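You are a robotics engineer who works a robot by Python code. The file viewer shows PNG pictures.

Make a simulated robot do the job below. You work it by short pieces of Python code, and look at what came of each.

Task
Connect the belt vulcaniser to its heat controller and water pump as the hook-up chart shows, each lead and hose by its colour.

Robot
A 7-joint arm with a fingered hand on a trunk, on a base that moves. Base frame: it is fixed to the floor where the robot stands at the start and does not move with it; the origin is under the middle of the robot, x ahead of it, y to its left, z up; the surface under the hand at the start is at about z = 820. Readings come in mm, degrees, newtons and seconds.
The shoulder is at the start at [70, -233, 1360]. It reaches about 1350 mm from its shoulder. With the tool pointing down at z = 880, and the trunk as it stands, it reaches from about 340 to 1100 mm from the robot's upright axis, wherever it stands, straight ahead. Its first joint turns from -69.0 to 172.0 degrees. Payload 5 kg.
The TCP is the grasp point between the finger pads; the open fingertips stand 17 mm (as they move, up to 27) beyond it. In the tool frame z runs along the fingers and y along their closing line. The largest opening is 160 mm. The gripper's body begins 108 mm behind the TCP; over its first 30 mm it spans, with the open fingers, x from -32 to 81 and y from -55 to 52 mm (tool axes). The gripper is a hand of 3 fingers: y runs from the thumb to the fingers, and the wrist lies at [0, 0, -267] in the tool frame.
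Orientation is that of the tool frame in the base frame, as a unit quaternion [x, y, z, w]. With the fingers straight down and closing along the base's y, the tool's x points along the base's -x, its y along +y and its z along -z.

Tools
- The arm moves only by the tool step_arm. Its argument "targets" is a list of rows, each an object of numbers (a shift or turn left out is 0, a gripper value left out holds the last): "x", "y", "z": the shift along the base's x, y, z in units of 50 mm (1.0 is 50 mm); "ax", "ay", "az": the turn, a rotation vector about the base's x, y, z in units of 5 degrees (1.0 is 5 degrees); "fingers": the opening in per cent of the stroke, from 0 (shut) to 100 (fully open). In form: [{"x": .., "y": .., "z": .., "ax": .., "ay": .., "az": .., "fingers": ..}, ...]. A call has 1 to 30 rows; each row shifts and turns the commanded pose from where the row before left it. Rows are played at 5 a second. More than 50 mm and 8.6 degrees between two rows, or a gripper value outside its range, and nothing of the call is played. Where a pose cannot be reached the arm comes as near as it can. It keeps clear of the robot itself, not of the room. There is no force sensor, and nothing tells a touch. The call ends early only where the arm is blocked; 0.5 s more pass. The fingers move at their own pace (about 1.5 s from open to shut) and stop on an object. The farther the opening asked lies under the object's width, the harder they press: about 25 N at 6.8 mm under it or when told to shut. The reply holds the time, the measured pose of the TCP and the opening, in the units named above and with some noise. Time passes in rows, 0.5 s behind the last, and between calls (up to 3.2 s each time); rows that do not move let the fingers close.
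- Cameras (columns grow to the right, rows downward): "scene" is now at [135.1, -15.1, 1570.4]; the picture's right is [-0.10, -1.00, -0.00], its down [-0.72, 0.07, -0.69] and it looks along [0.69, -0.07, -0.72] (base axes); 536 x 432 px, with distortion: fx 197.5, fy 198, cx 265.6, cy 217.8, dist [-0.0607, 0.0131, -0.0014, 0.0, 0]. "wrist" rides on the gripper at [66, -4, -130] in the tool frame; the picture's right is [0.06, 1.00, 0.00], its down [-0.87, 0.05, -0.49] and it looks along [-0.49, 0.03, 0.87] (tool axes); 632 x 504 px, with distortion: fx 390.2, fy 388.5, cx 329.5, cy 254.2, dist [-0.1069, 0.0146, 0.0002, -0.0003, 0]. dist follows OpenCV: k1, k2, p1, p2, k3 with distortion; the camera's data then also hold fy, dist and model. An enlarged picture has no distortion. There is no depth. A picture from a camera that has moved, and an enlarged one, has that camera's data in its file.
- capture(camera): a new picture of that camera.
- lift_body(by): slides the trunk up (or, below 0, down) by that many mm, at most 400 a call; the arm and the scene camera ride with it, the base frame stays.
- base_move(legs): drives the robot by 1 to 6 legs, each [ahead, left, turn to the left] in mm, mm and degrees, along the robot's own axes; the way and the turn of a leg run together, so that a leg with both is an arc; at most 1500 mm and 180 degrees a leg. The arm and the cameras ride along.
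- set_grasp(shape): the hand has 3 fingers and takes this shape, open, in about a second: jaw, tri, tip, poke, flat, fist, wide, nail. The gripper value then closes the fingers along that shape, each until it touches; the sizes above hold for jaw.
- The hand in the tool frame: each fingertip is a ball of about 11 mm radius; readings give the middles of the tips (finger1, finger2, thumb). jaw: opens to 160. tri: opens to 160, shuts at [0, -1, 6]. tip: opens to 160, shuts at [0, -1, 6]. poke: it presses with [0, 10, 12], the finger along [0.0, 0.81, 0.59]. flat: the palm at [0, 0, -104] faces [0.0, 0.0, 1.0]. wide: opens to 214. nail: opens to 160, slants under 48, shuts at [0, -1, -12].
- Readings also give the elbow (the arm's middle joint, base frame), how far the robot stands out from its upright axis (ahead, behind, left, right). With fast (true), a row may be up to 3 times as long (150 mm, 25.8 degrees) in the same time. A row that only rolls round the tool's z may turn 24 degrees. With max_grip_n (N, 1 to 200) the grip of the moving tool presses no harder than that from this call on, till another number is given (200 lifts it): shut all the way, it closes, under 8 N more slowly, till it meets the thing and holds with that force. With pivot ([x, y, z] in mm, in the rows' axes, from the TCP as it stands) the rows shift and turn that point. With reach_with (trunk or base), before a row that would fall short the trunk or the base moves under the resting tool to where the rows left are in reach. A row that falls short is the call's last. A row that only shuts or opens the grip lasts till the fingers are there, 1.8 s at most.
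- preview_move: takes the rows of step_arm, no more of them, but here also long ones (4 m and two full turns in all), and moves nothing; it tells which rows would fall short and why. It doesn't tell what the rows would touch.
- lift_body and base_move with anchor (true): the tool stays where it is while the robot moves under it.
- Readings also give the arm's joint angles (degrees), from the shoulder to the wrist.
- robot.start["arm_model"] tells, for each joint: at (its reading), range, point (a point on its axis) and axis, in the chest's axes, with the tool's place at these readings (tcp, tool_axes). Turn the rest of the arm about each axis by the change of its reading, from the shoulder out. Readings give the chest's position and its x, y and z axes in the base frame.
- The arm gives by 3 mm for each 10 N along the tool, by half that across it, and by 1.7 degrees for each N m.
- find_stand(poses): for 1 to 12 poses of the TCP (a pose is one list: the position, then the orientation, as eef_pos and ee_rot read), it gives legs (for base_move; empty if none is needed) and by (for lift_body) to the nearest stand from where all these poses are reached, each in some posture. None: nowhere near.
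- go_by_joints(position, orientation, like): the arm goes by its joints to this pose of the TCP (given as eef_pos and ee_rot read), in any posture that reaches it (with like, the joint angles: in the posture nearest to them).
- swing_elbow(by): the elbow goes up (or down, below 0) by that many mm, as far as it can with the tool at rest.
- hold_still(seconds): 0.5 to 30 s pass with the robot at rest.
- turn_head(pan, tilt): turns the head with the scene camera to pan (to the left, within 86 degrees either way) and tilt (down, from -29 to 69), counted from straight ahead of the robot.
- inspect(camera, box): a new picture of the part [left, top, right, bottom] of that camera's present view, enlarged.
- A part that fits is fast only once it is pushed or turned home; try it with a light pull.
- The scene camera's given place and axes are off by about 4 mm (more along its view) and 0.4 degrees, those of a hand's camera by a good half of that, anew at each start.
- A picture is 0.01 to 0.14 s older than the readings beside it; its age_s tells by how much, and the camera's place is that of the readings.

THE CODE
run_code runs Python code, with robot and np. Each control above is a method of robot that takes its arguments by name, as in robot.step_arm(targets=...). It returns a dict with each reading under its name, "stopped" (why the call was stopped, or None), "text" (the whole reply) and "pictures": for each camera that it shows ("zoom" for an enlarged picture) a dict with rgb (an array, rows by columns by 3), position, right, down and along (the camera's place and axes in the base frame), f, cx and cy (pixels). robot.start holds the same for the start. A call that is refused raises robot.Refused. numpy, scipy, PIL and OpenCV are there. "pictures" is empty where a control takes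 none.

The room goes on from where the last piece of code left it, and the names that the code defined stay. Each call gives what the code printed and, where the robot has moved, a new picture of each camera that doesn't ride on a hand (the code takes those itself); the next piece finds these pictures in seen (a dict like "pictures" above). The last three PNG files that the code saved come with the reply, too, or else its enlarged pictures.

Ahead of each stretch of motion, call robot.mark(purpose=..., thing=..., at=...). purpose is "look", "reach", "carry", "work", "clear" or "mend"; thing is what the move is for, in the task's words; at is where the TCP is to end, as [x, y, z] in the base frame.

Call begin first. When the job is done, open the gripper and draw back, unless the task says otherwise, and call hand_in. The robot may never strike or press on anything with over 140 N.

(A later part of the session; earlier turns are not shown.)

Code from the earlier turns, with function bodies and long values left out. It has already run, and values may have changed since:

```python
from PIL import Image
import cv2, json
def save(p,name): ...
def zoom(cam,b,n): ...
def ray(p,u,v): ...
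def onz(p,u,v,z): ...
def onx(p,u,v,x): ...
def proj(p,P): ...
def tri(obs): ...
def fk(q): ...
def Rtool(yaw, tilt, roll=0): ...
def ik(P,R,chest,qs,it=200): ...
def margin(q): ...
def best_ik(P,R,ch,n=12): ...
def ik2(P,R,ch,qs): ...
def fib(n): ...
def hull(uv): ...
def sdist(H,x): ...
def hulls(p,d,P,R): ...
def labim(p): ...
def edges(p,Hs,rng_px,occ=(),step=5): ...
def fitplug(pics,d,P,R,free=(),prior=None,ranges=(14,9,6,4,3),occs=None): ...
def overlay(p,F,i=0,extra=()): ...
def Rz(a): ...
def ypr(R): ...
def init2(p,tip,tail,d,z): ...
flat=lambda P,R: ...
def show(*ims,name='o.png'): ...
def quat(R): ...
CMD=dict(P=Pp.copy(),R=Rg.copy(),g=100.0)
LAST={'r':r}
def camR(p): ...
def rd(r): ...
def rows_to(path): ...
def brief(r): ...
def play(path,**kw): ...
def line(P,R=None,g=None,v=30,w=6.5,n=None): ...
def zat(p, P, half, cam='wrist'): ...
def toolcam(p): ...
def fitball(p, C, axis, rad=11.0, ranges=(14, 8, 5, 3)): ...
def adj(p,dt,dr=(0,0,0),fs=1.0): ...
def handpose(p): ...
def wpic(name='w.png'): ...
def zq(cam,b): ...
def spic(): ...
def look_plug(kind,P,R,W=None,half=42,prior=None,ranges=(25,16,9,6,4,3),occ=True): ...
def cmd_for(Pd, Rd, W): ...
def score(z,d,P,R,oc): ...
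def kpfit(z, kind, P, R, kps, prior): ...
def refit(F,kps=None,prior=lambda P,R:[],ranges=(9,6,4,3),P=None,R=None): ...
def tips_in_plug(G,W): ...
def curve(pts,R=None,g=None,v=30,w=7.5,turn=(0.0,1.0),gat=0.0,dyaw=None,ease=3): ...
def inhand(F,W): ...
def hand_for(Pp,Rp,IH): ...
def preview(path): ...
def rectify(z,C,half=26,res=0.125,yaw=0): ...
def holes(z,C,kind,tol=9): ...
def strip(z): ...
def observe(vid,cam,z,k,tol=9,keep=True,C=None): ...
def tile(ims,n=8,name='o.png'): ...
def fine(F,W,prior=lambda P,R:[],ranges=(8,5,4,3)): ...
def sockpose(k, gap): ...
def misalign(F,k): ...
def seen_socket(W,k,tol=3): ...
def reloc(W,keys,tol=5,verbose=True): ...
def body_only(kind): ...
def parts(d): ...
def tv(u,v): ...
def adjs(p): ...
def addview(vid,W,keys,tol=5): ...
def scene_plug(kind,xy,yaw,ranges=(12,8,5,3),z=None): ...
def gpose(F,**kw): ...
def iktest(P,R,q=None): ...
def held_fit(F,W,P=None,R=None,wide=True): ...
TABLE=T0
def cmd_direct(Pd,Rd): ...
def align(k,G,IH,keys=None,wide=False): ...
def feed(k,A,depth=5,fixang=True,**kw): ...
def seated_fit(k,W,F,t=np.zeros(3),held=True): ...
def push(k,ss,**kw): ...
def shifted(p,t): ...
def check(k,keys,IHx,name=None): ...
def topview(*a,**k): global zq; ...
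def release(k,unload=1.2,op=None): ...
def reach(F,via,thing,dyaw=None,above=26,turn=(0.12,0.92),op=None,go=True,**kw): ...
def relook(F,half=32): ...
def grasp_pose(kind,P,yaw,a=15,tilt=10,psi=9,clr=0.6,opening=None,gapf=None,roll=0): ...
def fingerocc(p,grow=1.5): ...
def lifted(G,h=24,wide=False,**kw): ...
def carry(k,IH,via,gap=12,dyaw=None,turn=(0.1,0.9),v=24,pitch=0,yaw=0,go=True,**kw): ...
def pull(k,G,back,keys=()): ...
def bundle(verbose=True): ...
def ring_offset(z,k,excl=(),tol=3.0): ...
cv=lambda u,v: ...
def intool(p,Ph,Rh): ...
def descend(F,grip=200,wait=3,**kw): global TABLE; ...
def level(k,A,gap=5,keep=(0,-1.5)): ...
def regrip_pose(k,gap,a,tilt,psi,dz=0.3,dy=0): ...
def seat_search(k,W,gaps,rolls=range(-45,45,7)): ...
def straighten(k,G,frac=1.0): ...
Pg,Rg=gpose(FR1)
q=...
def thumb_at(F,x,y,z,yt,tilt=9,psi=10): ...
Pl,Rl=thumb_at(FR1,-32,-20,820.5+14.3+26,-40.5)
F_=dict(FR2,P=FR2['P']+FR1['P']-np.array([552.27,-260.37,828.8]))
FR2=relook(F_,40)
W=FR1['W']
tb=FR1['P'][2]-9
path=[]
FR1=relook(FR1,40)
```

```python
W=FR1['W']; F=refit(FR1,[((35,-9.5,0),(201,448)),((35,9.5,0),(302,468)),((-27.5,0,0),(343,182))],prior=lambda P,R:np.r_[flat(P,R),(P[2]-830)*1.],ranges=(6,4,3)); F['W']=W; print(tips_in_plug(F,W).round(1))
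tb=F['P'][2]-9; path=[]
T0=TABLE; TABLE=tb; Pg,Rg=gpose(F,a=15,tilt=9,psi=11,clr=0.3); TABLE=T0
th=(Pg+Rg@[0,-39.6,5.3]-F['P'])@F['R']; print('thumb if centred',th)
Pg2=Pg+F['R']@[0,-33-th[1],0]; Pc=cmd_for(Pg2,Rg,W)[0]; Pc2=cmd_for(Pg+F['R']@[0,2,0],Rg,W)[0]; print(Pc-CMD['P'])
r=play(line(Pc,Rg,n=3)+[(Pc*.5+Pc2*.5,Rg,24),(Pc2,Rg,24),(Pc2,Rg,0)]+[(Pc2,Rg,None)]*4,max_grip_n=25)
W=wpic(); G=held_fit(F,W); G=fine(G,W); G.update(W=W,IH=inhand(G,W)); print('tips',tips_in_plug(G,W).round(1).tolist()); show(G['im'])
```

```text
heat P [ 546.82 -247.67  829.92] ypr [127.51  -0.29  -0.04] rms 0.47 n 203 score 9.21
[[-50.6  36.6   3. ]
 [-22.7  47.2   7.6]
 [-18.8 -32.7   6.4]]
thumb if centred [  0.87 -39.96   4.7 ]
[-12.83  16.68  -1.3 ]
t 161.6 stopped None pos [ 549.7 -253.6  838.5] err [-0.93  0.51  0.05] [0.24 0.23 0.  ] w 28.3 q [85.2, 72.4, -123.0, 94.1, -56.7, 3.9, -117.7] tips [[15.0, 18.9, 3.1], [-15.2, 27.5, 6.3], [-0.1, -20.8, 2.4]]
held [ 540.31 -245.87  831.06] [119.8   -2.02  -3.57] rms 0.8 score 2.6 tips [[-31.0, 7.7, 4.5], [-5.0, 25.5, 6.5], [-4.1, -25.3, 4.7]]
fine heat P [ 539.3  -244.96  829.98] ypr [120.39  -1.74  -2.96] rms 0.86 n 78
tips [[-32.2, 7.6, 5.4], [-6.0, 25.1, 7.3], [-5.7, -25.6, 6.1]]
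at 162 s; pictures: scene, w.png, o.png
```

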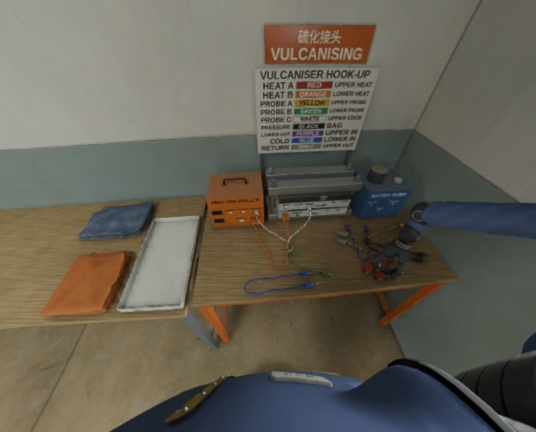

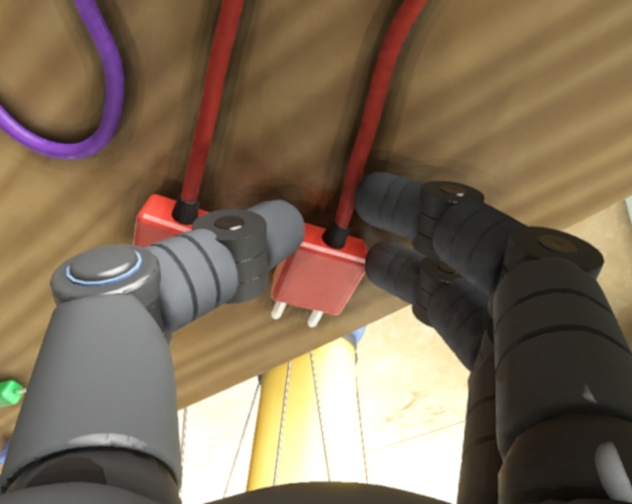

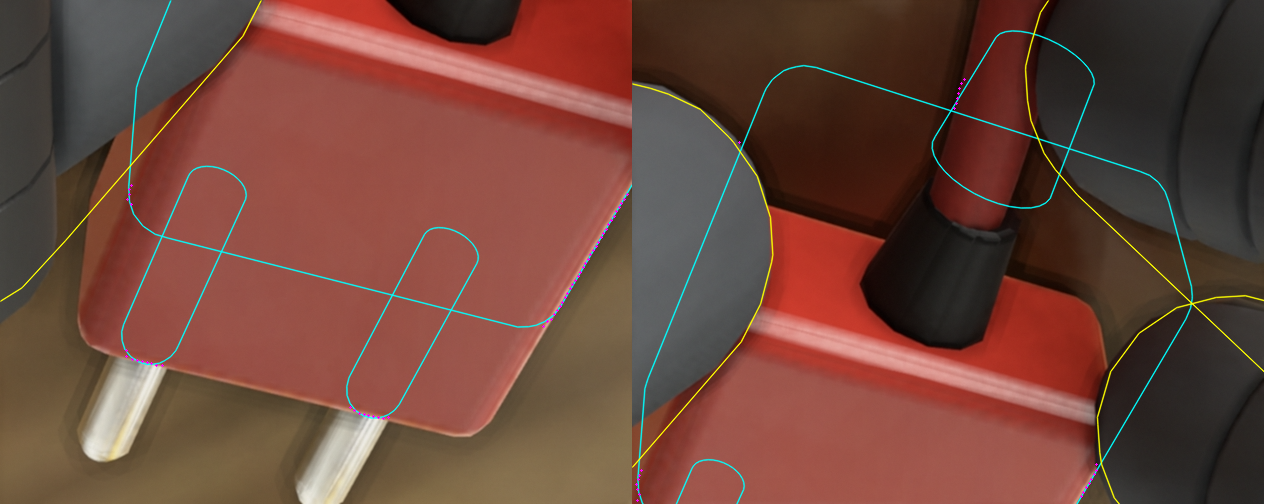

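```python
W=wpic(); z=zat(W,G['P']+G['R']@[12,0,0],45); F=dict(G,z=z)
def px(z,W,u,v): o,d=ray(W,u,v); return proj(z,o+d*150)[0]
F=refit(F,[((35,-9.5,0),px(z,W,275,316)),((35,9.5,0),px(z,W,312,324)),((-27.5,0,0),px(z,W,341,226))],prior=lambda P,R:np.r_[flat(P,R)*.3,(P[2]-829.3)*1.],ranges=(12,8,6,4,3)); F['W']=W; print(tips_in_plug(F,W).round(1))
a=onz(W,188,203,829); b=onz(W,152,197,834); print('R2 cone end in R1 frame',(a-F['P'])@F['R'],(b-F['P'])@F['R'])
S=spic(); s=zat(S,F['P'],40,'scene'); show(F['im'],cv2.resize(s['rgb'][117:317,143:393],None,fx=2.5,fy=2.5,interpolation=cv2.INTER_CUBIC))
```

```text
heat P [ 532.81 -233.79  830.28] ypr [120.71  -0.25  -2.59] rms 0.58 n 173 score 8.94
[[-45.2   8.    4.3]
 [-18.9  25.3   6.7]
 [-18.9 -25.4   5.8]]
R2 cone end in R1 frame [-13.07 -60.59  -3.96] [-14.29 -73.66   0.46]
at 162 s; pictures: w.png, o.png
```

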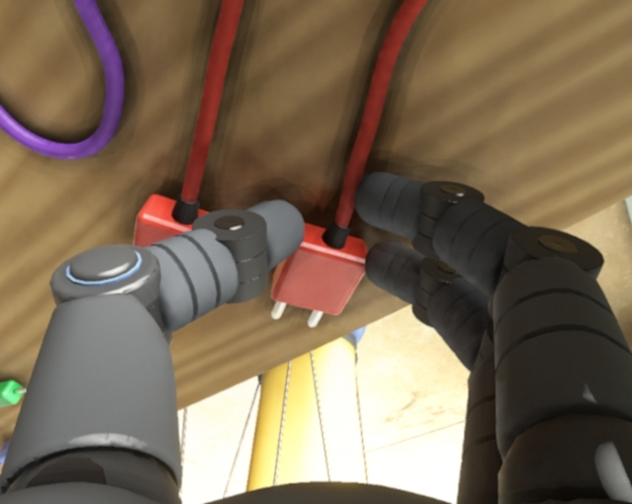

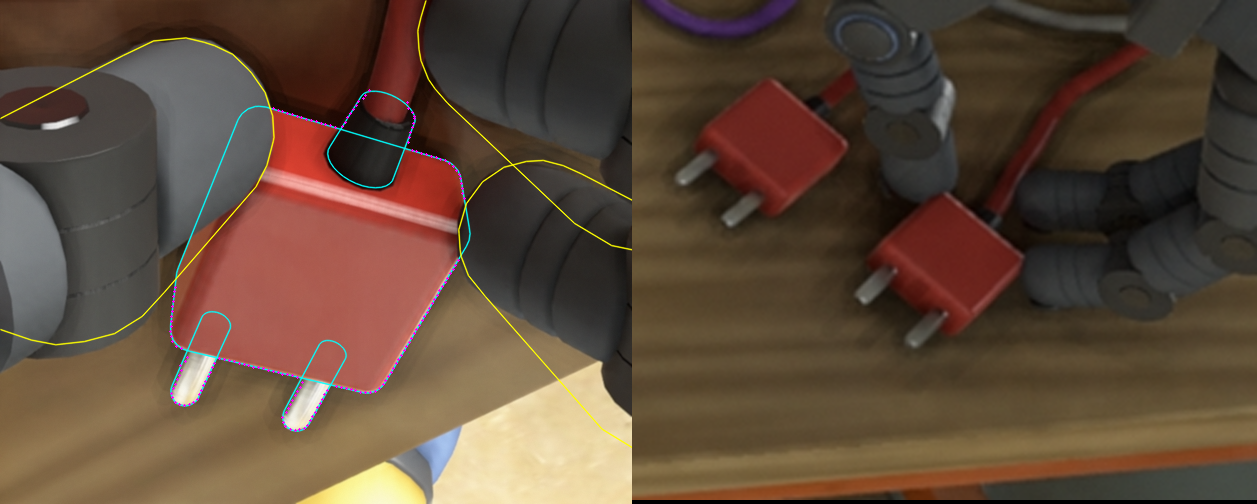

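```python
robot.mark(purpose='mend',thing='red lead, first plug: grip further forward',at=(CMD['P']+F['R']@[20,10,0]).tolist())
sd=Rz(120.7)@[0,10,0]; P0=CMD['P'].copy(); R0_=CMD['R']
r=play([(P0+sd*.5,R0_,None),(P0+sd,R0_,None),(P0+sd,R0_,44/1.6)],max_grip_n=200)
F2=dict(F,P=F['P']+sd); Pg,Rg=gpose(F2,a=15,tilt=9,psi=11); Pc=cmd_for(Pg,Rg,F['W'])[0]-sd
r=play(curve([CMD['P']+[0,0,12]+(Pc-CMD['P'])*.15,Pc+[0,0,22]],Rg,v=10,ease=1.5))
F2=relook(F2,40); print(tips_in_plug(F2,F2['W']).round(1))
```

```text
t 163.3 stopped None pos [ 543.1 -258.7  841. ] err [1.07 0.52 2.55] [ 0.01 -0.05  0.  ] w 43.7 q [85.2, 73.4, -123.0, 94.8, -56.8, 3.3, -118.3] tips [[15.0, 31.2, 5.9], [-14.8, 33.0, 6.5], [-0.5, -34.9, 5.3]]
t 164.7 stopped None pos [ 528.4 -246.5  860.8] err [-0.66 -0.84  0.79] [ 0.26  0.07 -0.17] w 43.6 q [85.9, 76.3, -121.3, 98.9, -58.2, 2.1, -110.5] tips [[15.1, 33.3, 6.8], [-14.8, 33.0, 6.5], [-0.3, -33.8, 4.7]]
relook [ 525.29 -239.14  829.12] [128.52  -0.34  -0.02] rms 0.43 score 9.3 hand-cmd [-0.2  -0.59 -0.26]
[[-23.2  34.1  21.6]
 [  6.2  35.4  26.5]
 [ -4.8 -32.1  26.1]]
at 165 s; pictures: scene, w.png, o.png
```

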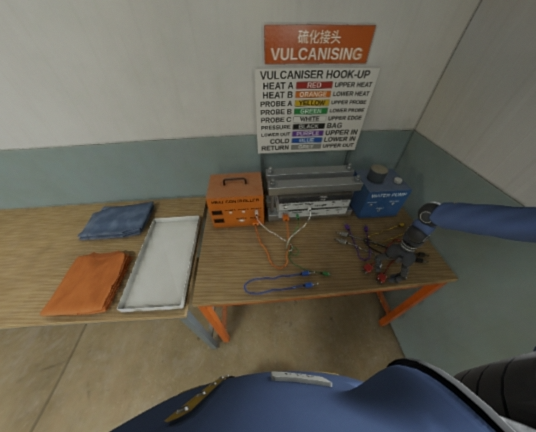

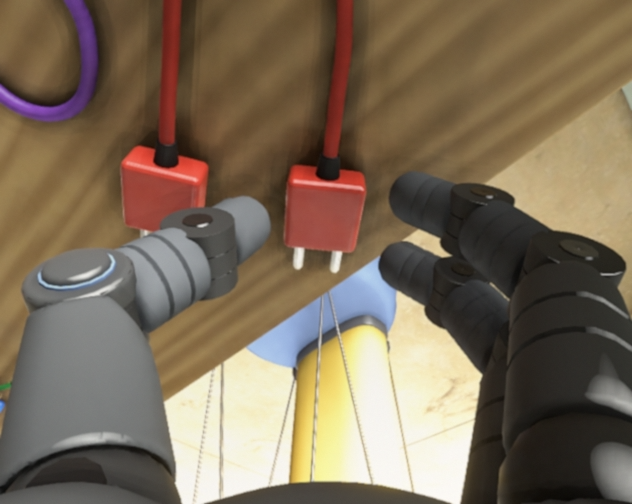

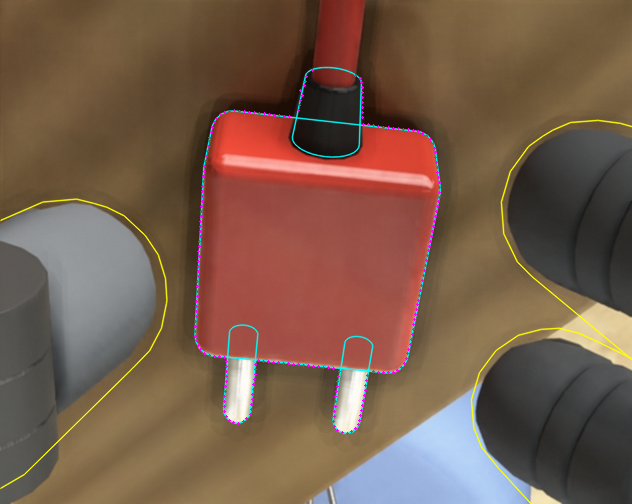

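```python
G=descend(F2,25,a=14.5,tilt=9,psi=11,clr=0.3,opening=43.6,gapf=3.5,wait=4)
robot.mark(purpose='carry',thing='red lead out of the heap and to HEAT A',at=[912,427,880])
G=lifted(G,wide=True)
```

```text
descend by [  2.37   4.13 -20.65] to [ 531.43 -241.53  839.35]
t 167.9 stopped None pos [ 531.4 -242.2  841.1] err [-0.03 -0.67  1.75] [ 0.32  0.31 -0.29] w 28.1 q [85.6, 73.7, -123.8, 97.3, -56.5, 2.2, -117.1] tips [[15.2, 23.5, 5.6], [-14.8, 26.5, 5.7], [0.4, -21.6, 4.0]]
held [ 523.63 -239.68  830.23] [125.22  -0.56  -1.79] rms 0.61 score 8.5 tips [[-25.7, 15.3, 2.6], [2.4, 25.2, 7.4], [-0.8, -25.1, 5.1]]
fine heat P [ 523.57 -239.65  830.18] ypr [125.17  -0.53  -1.81] rms 0.62 n 317
tips [[-25.8, 15.2, 2.6], [2.3, 25.2, 7.5], [-0.9, -25.1, 5.2]] hand-cmd [-0.86 -1.04  0.76]
t 169.1 stopped None pos [ 529.9 -242.   864.4] err [-1.53 -0.47  1.05] [ 0.28  0.2  -0.29] w 27.0 q [87.2, 75.2, -122.7, 99.0, -59.2, 2.1, -117.0] tips [[14.7, 22.3, 4.6], [-14.8, 26.5, 5.7], [0.4, -21.6, 4.0]]
held [ 523.7  -238.05  852.85] [124.94  -1.98  -2.5 ] rms 0.5 score 9.4 tips [[-25.3, 13.7, 5.3], [2.1, 24.8, 8.5], [-0.9, -25.5, 5.8]]
fine heat P [ 523.77 -238.11  853.09] ypr [124.96  -1.89  -2.38] rms 0.62 n 314
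shift in hand [-0.13  0.2   0.65] [ 0.77 -1.09  0.04] tips [[-25.3, 13.7, 4.9], [2.2, 24.9, 8.2], [-0.8, -25.4, 5.6]]
at 169 s; pictures: scene, w.png, o.png
```

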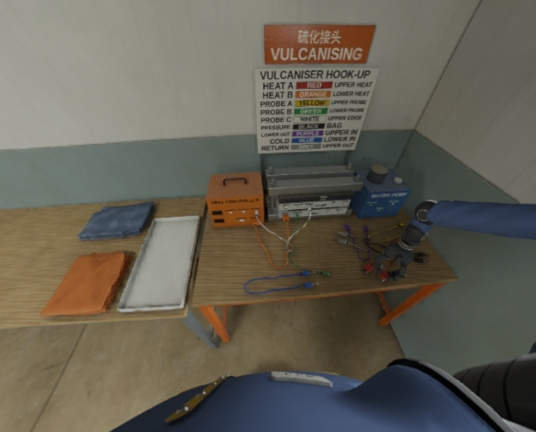

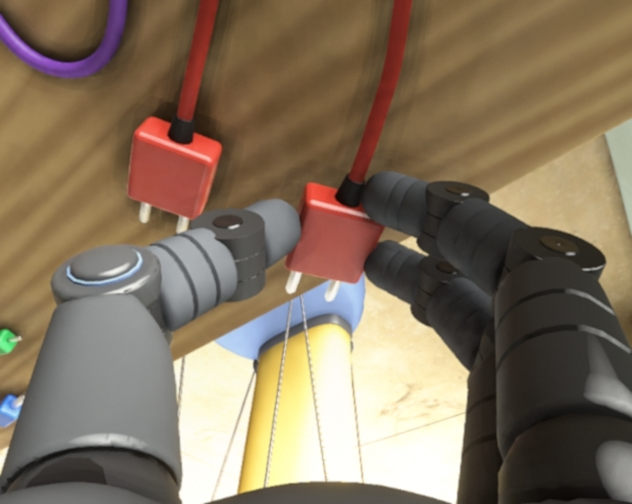

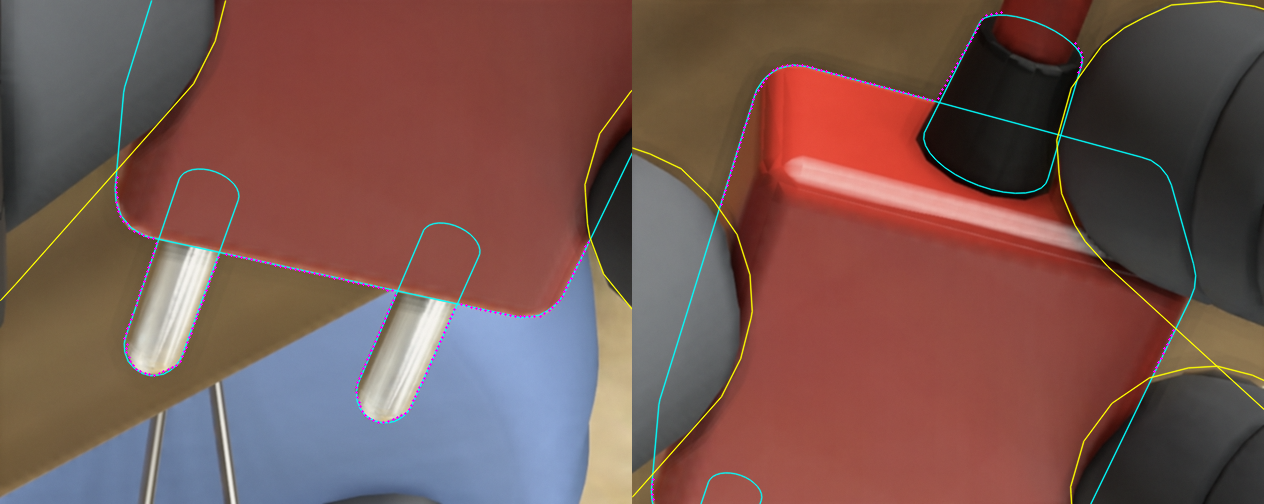

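```python
def heap(c=(690,-360,900),half=300,name='s.png'):
    S=spic(); s=zat(S,np.array(c,float),half,'scene'); im=np.clip(cv2.resize(s['rgb'],None,fx=1.6,fy=1.6,interpolation=cv2.INTER_CUBIC)*1.35,0,255).astype(np.uint8); Image.fromarray(im).save(name); return adjs(s)
path=curve([[570,-285,980],[630,-335,1110],[660,-355,1220]],Rtool(70,58),v=22,w=6,turn=(0.02,1.0)); print(len(path)); preview(path)
r=play(path); print(r['elbow'])
W=wpic(); s=heap((690,-360,950),330)
```

```text
21
every row is in reach
fingertips at the last pose, as now bent (base frame): [[638.0, -352.0, 1205.0], [640.0, -335.0, 1230.0], [682.0, -361.0, 1218.0]]
t 174.5 stopped None pos [ 658.8 -355.6 1219.9] err [-1.2 -0.6 -0.1] [ 0.44  0.05 -0.04] w 26.9 q [102.3, 84.3, -109.5, 70.7, -72.0, 60.9, -76.5] tips [[15.2, 21.3, 5.7], [-14.8, 26.5, 5.7], [0.4, -21.6, 4.0]]
[161.5, -409.2, 1506.3]
at 175 s; pictures: scene, w.png, s.png
```

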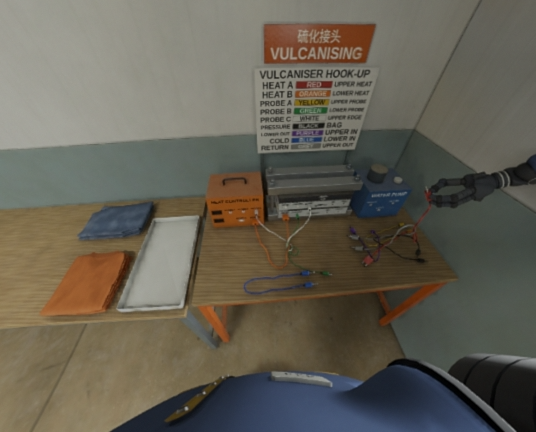

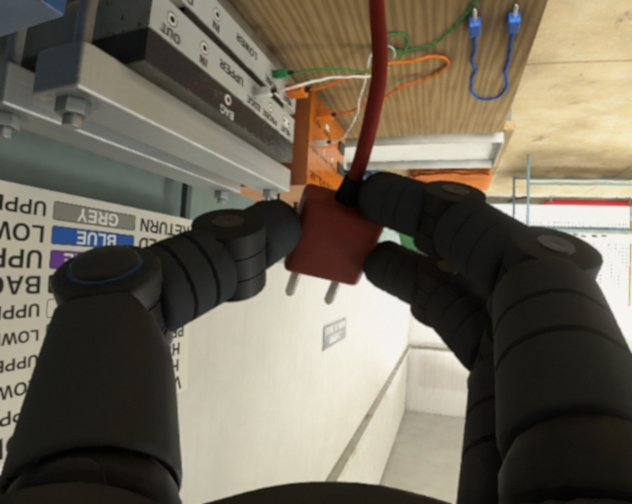

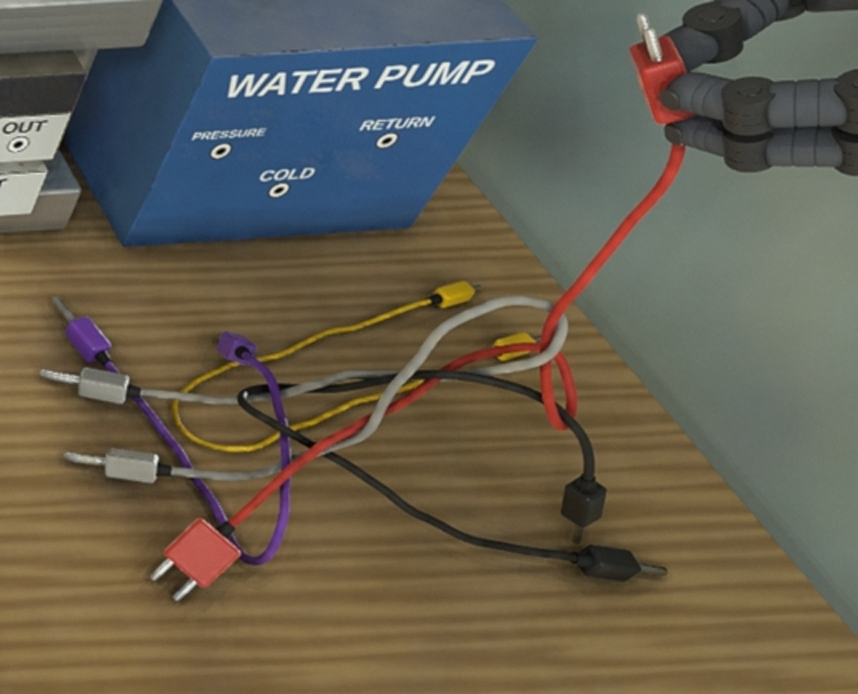

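```python
a=zq('scene',[362,195,451,267]); Image.fromarray(np.clip(cv2.resize(a['rgb'],None,fx=2.2,fy=2.2,interpolation=cv2.INTER_CUBIC)*1.5,0,255).astype(np.uint8)).save('s.png')
```

```text
at 175 s; pictures: s.png
```

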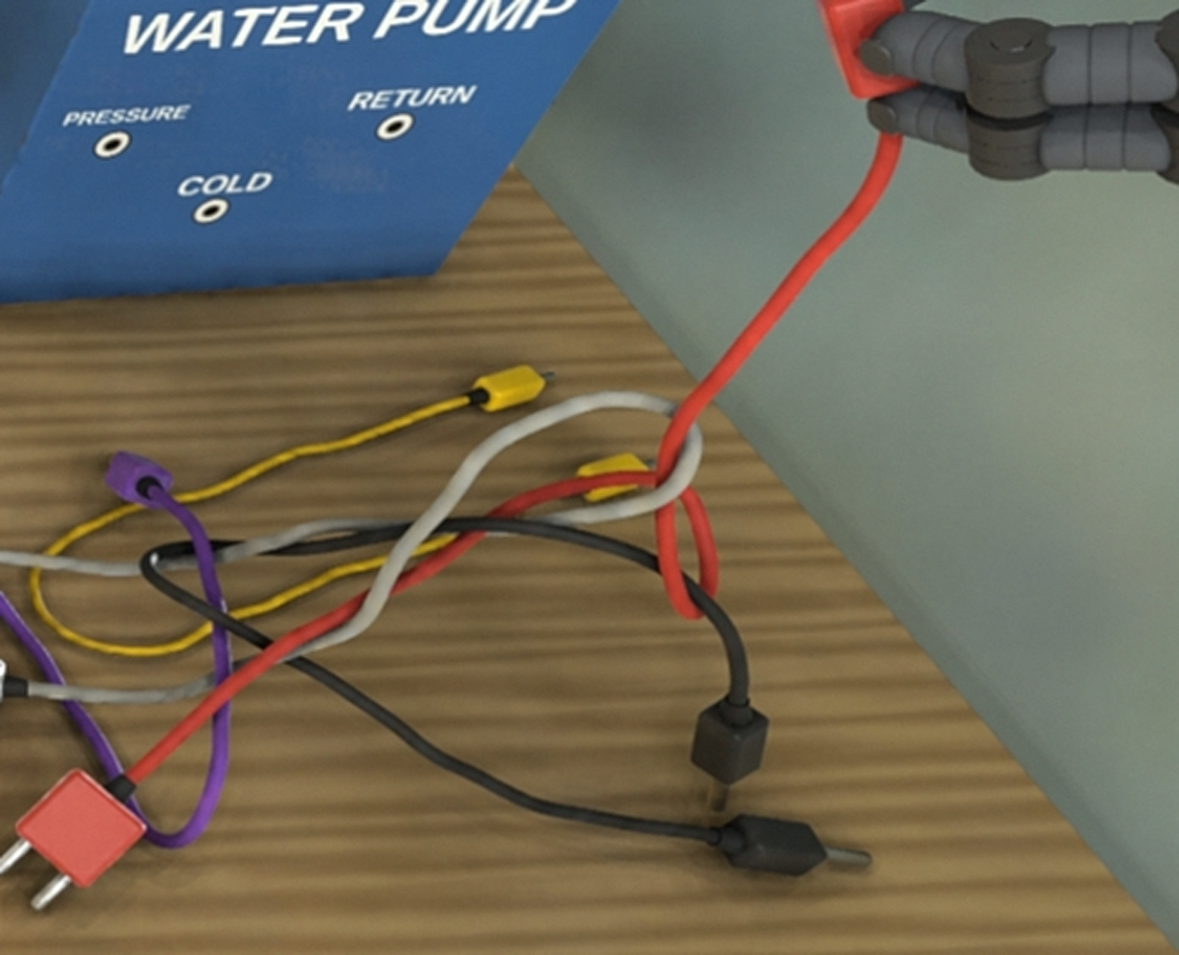

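```python
q=iktest([650,-420,1310],Rtool(25,68))
path=curve([[650,-420,1310]],Rtool(25,68),v=14,w=6); print(len(path)); preview(path)
r=play(path); print(r['elbow'])
r=robot.hold_still(seconds=0.5); LAST['r']=r
s=heap((690,-400,980),330)
```

```text
ik [ 88. 108. -95.  99. -19.  31. -15.] 0.0 elbow [ -67. -405. 1502.]
12
every row is in reach
fingertips at the last pose, as now bent (base frame): [[640.0, -402.0, 1294.0], [649.0, -393.0, 1322.0], [662.0, -439.0, 1309.0]]
t 178.6 stopped None pos [ 648.3 -420.7 1310.1] err [-1.7 -0.7  0.1] [0.04 0.24 0.28] w 26.9 q [113.2, 109.4, -107.3, 98.3, -35.7, 28.6, -21.9] tips [[15.2, 21.3, 5.7], [-14.8, 26.5, 5.7], [0.4, -21.6, 4.0]]
[-67.7, -396.2, 1429.2]
at 179 s; pictures: scene, s.png
```

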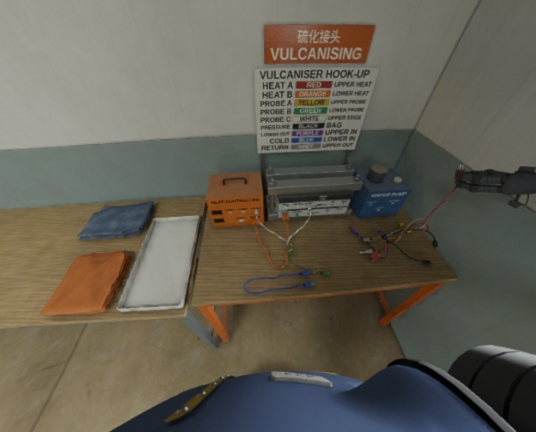

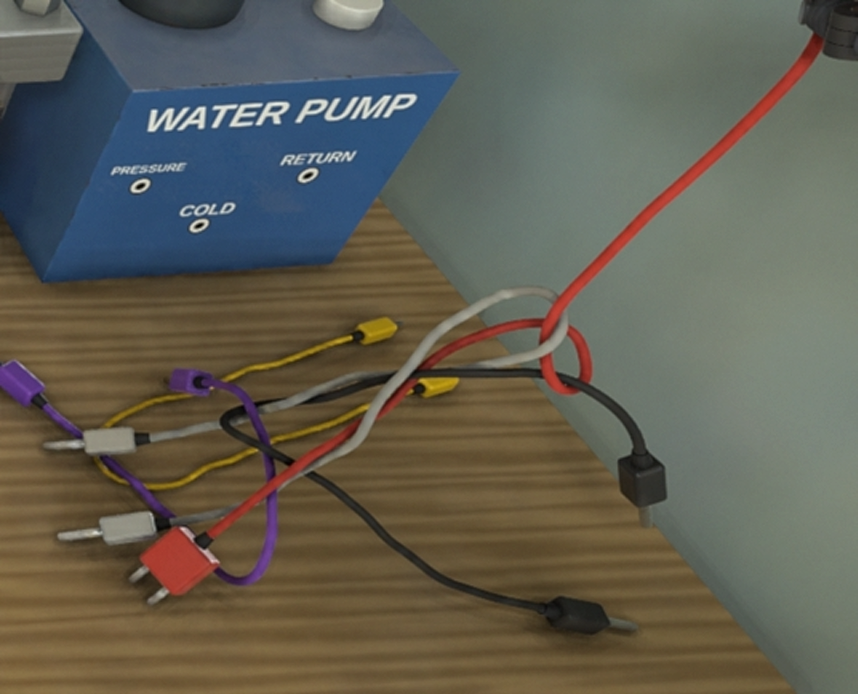

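```python
for nm,(u,v) in dict(K1=(577,615),R2=(180,562),Ga=(130,527),Gb=(110,441),P1=(22,382),P2=(190,381),Y2=(377,330),Y1=(437,386),purpleU=(250,582),blackU=(222,420),yellowU=(97,460)).items(): print(nm,onz(s,u/1.6,v/1.6,829))
for nm,(u,v) in dict(knot=(560,320),loop=(568,392),K2=(642,480),greyTop=(520,290)).items(): print(nm,[onx(s,u/1.6,v/1.6,x).round(0).tolist() for x in (620,650,680)])
print(onx(s,818/1.6,40/1.6,645))
a=zq('scene',[345,205,445,285]); Image.fromarray(np.clip(cv2.resize(a['rgb'],None,fx=2.2,fy=2.2,interpolation=cv2.INTER_CUBIC)*1.5,0,255).astype(np.uint8)).save('s.png'); W=wpic()
```

```text
K1 [ 570.73 -518.71  829.  ]
R2 [ 640.75 -267.85  829.  ]
Ga [ 673.1  -246.39  829.  ]
Gb [ 750.1  -267.97  829.  ]
P1 [ 814.17 -225.53  829.  ]
P2 [ 800.72 -358.48  829.  ]
Y2 [ 836.2  -537.44  829.  ]
Y1 [ 774.7  -549.41  829.  ]
purpleU [ 619.74 -308.69  829.  ]
blackU [ 760.39 -363.5   829.  ]
yellowU [ 733.82 -249.92  829.  ]
knot [[620.0, -374.0, 1096.0], [650.0, -420.0, 1058.0], [680.0, -465.0, 1020.0]]
loop [[620.0, -424.0, 1024.0], [650.0, -473.0, 982.0], [680.0, -522.0, 939.0]]
K2 [[620.0, -546.0, 915.0], [650.0, -602.0, 866.0], [680.0, -659.0, 817.0]]
greyTop [[620.0, -332.0, 1126.0], [650.0, -375.0, 1089.0], [680.0, -417.0, 1053.0]]
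[ 645.   -419.43 1271.1 ]
at 179 s; pictures: s.png, w.png
```

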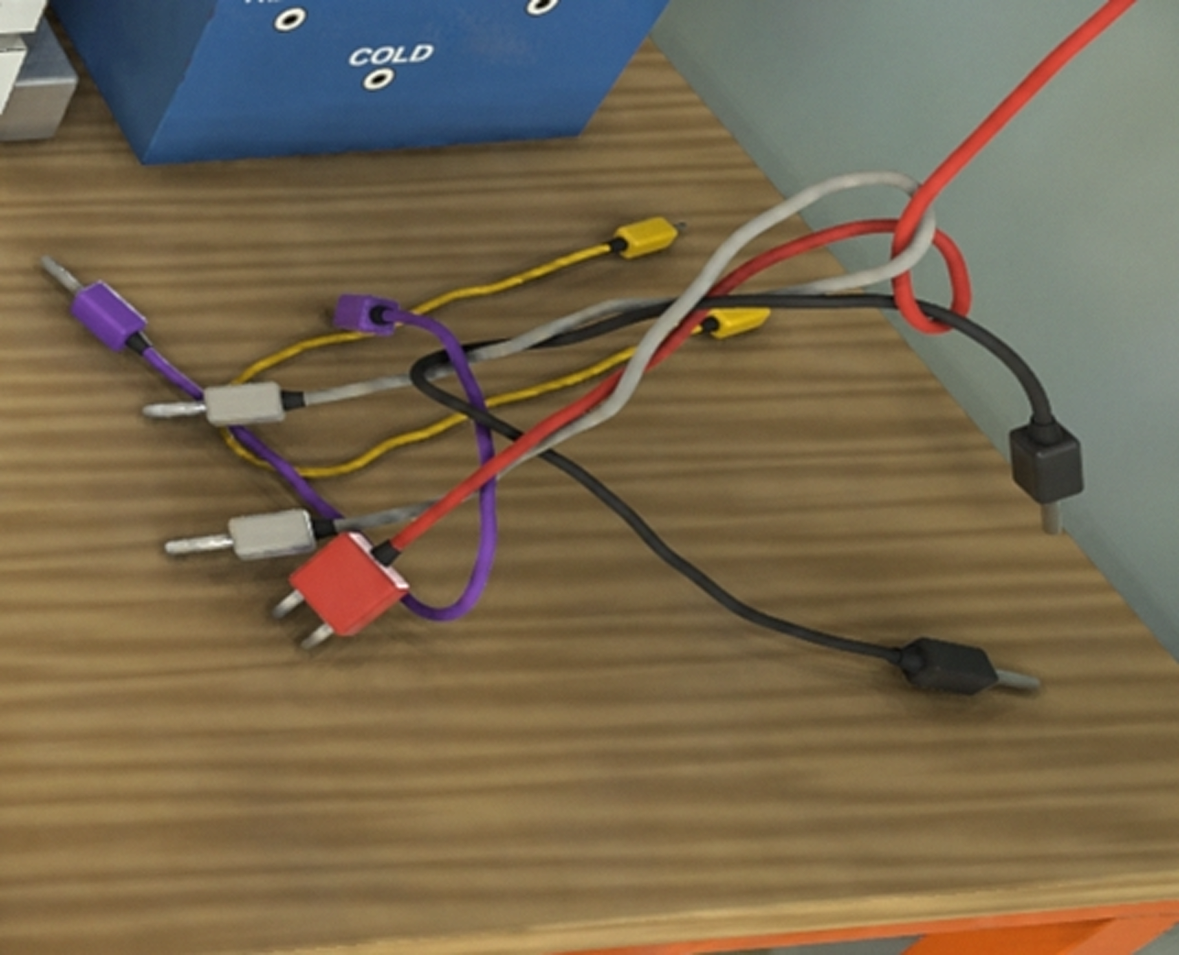

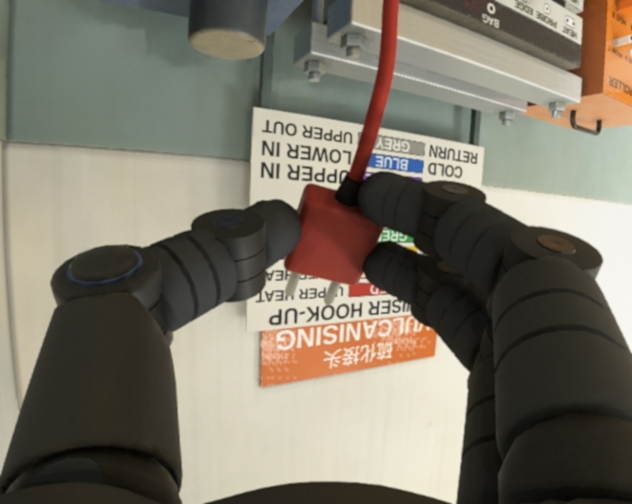

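```python
W=wpic(None); Ph,Rh=handpose(W); Fh=held_fit(G,W,Ph+Rh@G['IH'][0],Rh@G['IH'][1]); IH=inhand(Fh,W); print(IH[0]-G['IH'][0])
Pd,Rd=hand_for([535,-165,830.5],Rz(112),IH); print(Pd,ypr(Rd@Rtool(0,0).T))
path=curve([[625,-365,1250],[590,-295,1155],[560,-228,1040],[545,-190,925],Pd+[0,0,25]],Rd,v=24,w=6.5,turn=(0.0,0.9)); print(len(path)); preview(path)
robot.mark(purpose='mend',thing='red lead: lay it down to free it from the black hose',at=Pd.tolist())
r=play(path)
s=heap((680,-360,830),260); W=wpic()
```

```text
held [ 659.96 -411.7  1310.93] [ -5.31 -60.    24.2 ] rms 0.54 score 9.2 tips [[-26.0, 12.6, 5.6], [1.7, 25.0, 8.4], [-1.0, -25.4, 6.4]]
[-0.67 -0.21  0.63]
[ 541.72 -169.14  842.02] [126.32  -4.92   2.88]
26
every row is in reach
fingertips at the last pose, as now bent (base frame): [[533.0, -194.0, 862.0], [511.0, -173.0, 864.0], [559.0, -157.0, 862.0]]
t 184.8 stopped None pos [ 542.5 -168.7  868.3] err [0.78 0.44 1.28] [ 0.07  0.4  -0.13] w 25.1 q [81.3, 71.9, -114.8, 105.7, -62.2, -6.6, -94.4] tips [[15.2, 21.3, 5.7], [-15.4, 27.2, 7.0], [0.2, -21.9, 3.7]]
at 185 s; pictures: scene, s.png, w.png
```

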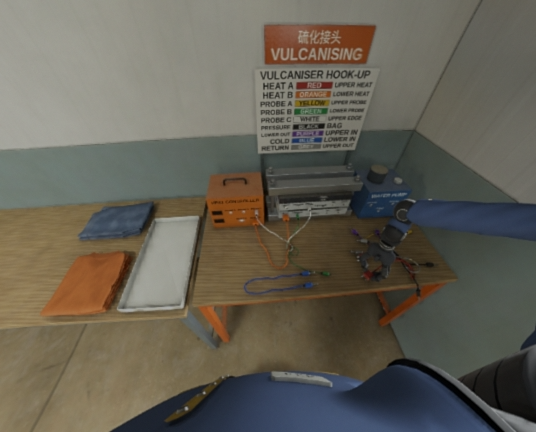

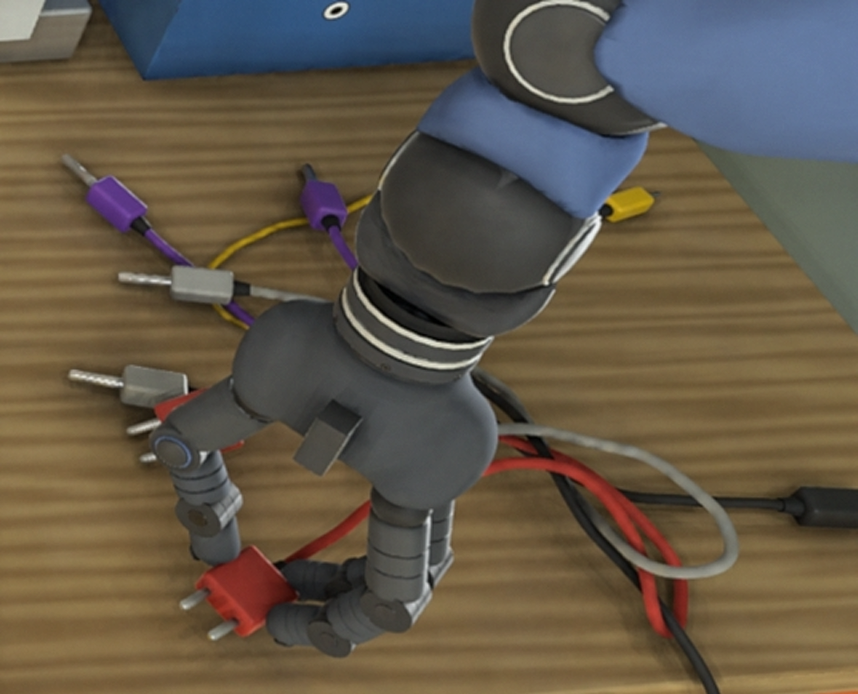

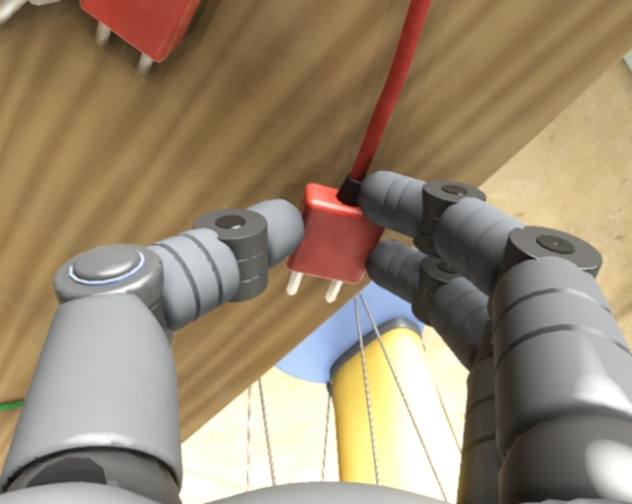

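```python
a=adjs(zq('scene',[362,235,451,307])); Image.fromarray(np.clip(cv2.resize(a['rgb'],None,fx=2.2,fy=2.2,interpolation=cv2.INTER_CUBIC)*1.5,0,255).astype(np.uint8)).save('s.png')
top=topview(x0=380,x1=900,y0=-660,y1=-60,res=0.6,nx=2,ny=2)
```

```text
at 185 s; pictures: s.png, top.png
```

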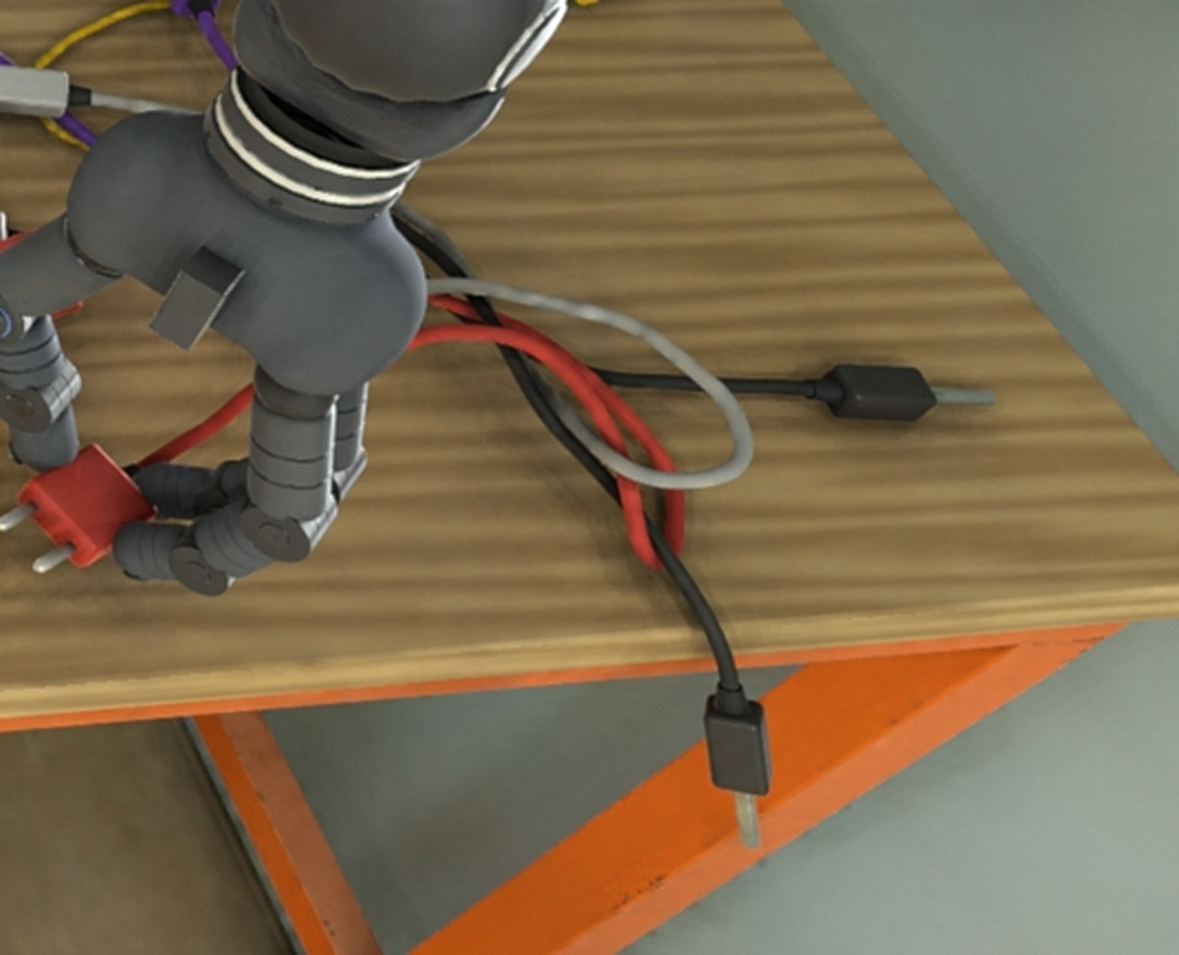

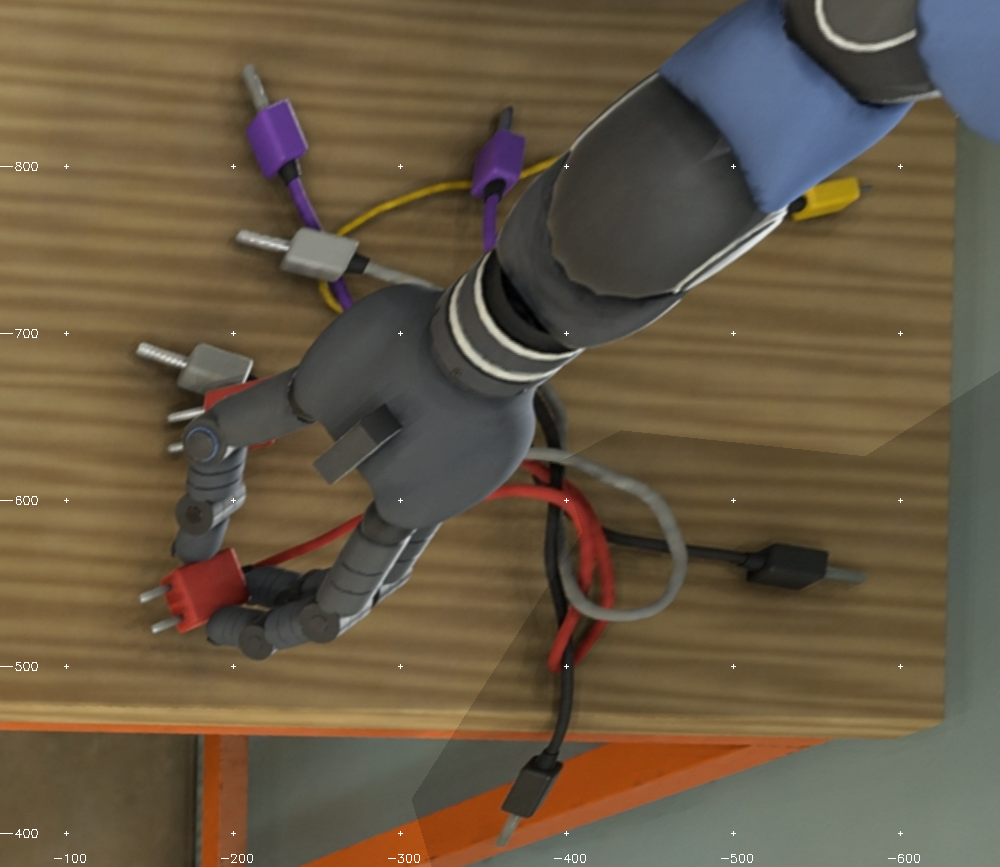

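```python
P0=CMD['P'].copy(); Pd2=Pd+[0,0,-0.8]
r=play([(P0*.55+Pd2*.45,Rd,None),(P0*.15+Pd2*.85,Rd,None),(Pd2,Rd,None),(Pd2,Rd,46/1.6)],max_grip_n=200)
path=curve([Pd2+[3,-3,35],[610,-300,985]],Rtool(75,3),g=24/1.6,gat=0.3,v=28,turn=(0.2,1.0)); preview(path)
robot.mark(purpose='mend',thing='black hose: draw it out of the red lead',at=[735,-330,838])
r=play(path)
W=wpic(); top=topview(x0=380,x1=900,y0=-660,y1=-60,res=0.6,nx=2,ny=2)
```

```text
t 187.0 stopped None pos [ 541.7 -170.9  842.2] err [-0.02 -1.76  0.98] [ 0.11  0.25 -0.29] w 45.8 q [79.8, 70.6, -116.2, 103.8, -59.2, -6.9, -95.2] tips [[15.2, 33.5, 6.2], [-15.1, 33.0, 6.5], [0.0, -35.8, 5.2]]
every row is in reach
fingertips at the last pose, as now bent (base frame): [[573.0, -306.0, 978.0], [581.0, -277.0, 980.0], [644.0, -310.0, 980.0]]
t 189.9 stopped None pos [ 610.8 -300.1  984. ] err [ 0.8 -0.1 -1. ] [ 0.44  0.02 -0.2 ] w 23.4 q [88.0, 79.5, -106.6, 96.9, -69.9, 0.0, -57.9] tips [[14.9, 22.4, 5.3], [-13.8, 21.9, 5.6], [-0.5, -24.3, 5.2]]
at 190 s; pictures: scene, w.png, top.png
```

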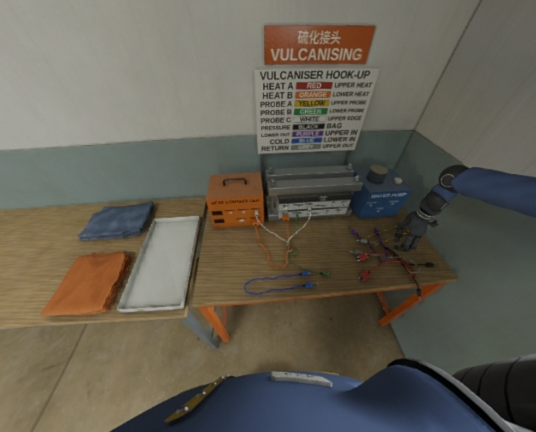

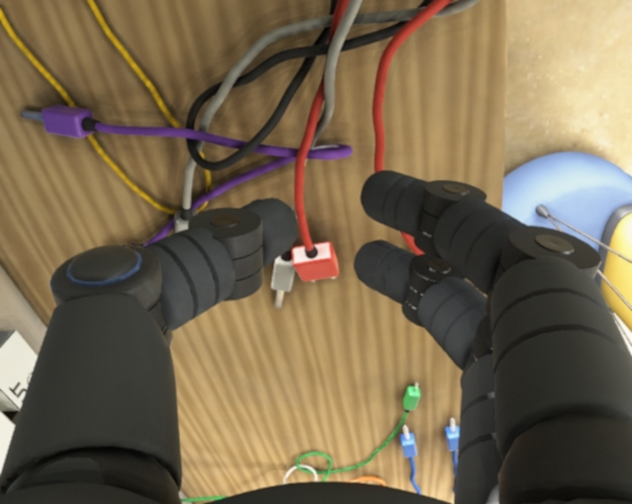

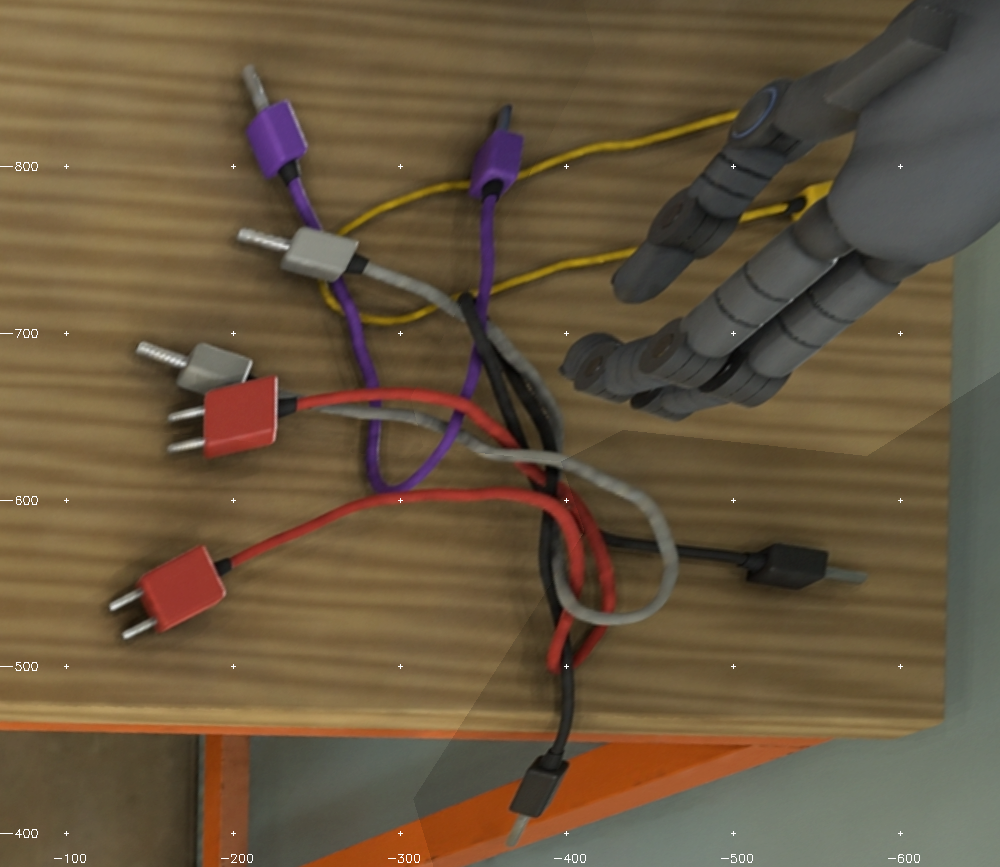

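```python
import inspect as _i
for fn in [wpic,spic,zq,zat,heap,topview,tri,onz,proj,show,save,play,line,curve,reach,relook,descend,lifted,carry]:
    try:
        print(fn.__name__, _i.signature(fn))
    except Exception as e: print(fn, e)
print(CMD)
W=wpic('w.png') if 'name' in _i.signature(wpic).parameters else wpic()
S=spic()
print(type(W), W.keys() if hasattr(W,'keys') else '')
```

```text
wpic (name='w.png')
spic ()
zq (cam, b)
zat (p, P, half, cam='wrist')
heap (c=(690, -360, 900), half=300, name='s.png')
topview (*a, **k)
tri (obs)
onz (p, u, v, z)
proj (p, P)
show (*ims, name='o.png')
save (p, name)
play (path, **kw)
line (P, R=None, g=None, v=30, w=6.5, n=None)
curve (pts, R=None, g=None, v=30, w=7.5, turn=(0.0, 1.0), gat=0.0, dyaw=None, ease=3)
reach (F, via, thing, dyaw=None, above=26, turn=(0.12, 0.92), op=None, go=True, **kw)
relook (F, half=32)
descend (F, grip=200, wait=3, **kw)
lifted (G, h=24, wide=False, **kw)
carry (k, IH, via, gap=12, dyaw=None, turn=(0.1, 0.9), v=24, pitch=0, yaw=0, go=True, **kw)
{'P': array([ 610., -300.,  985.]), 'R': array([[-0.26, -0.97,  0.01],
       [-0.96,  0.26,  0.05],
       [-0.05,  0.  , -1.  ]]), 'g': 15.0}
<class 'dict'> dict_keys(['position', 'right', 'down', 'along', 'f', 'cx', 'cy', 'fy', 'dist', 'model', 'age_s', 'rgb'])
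at 190 s; pictures: w.png
```

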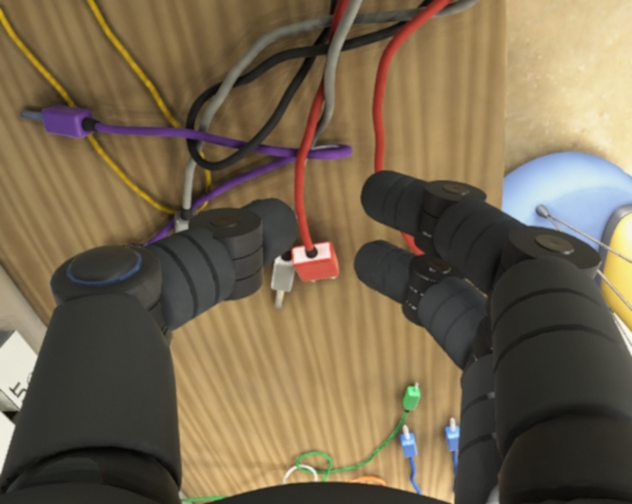

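```python
from PIL import Image
Image.fromarray(S['rgb']).resize((1072,864),Image.LANCZOS).save('s0.png')
Zs=heap((680,-360,850),200,'s.png')
Zw=zq('wrist',[150,0,400,200]); save(Zw,'zw.png')
print(type(Zs))
```

```text
<class 'dict'>
at 190 s; pictures: s0.png, s.png, zw.png
```

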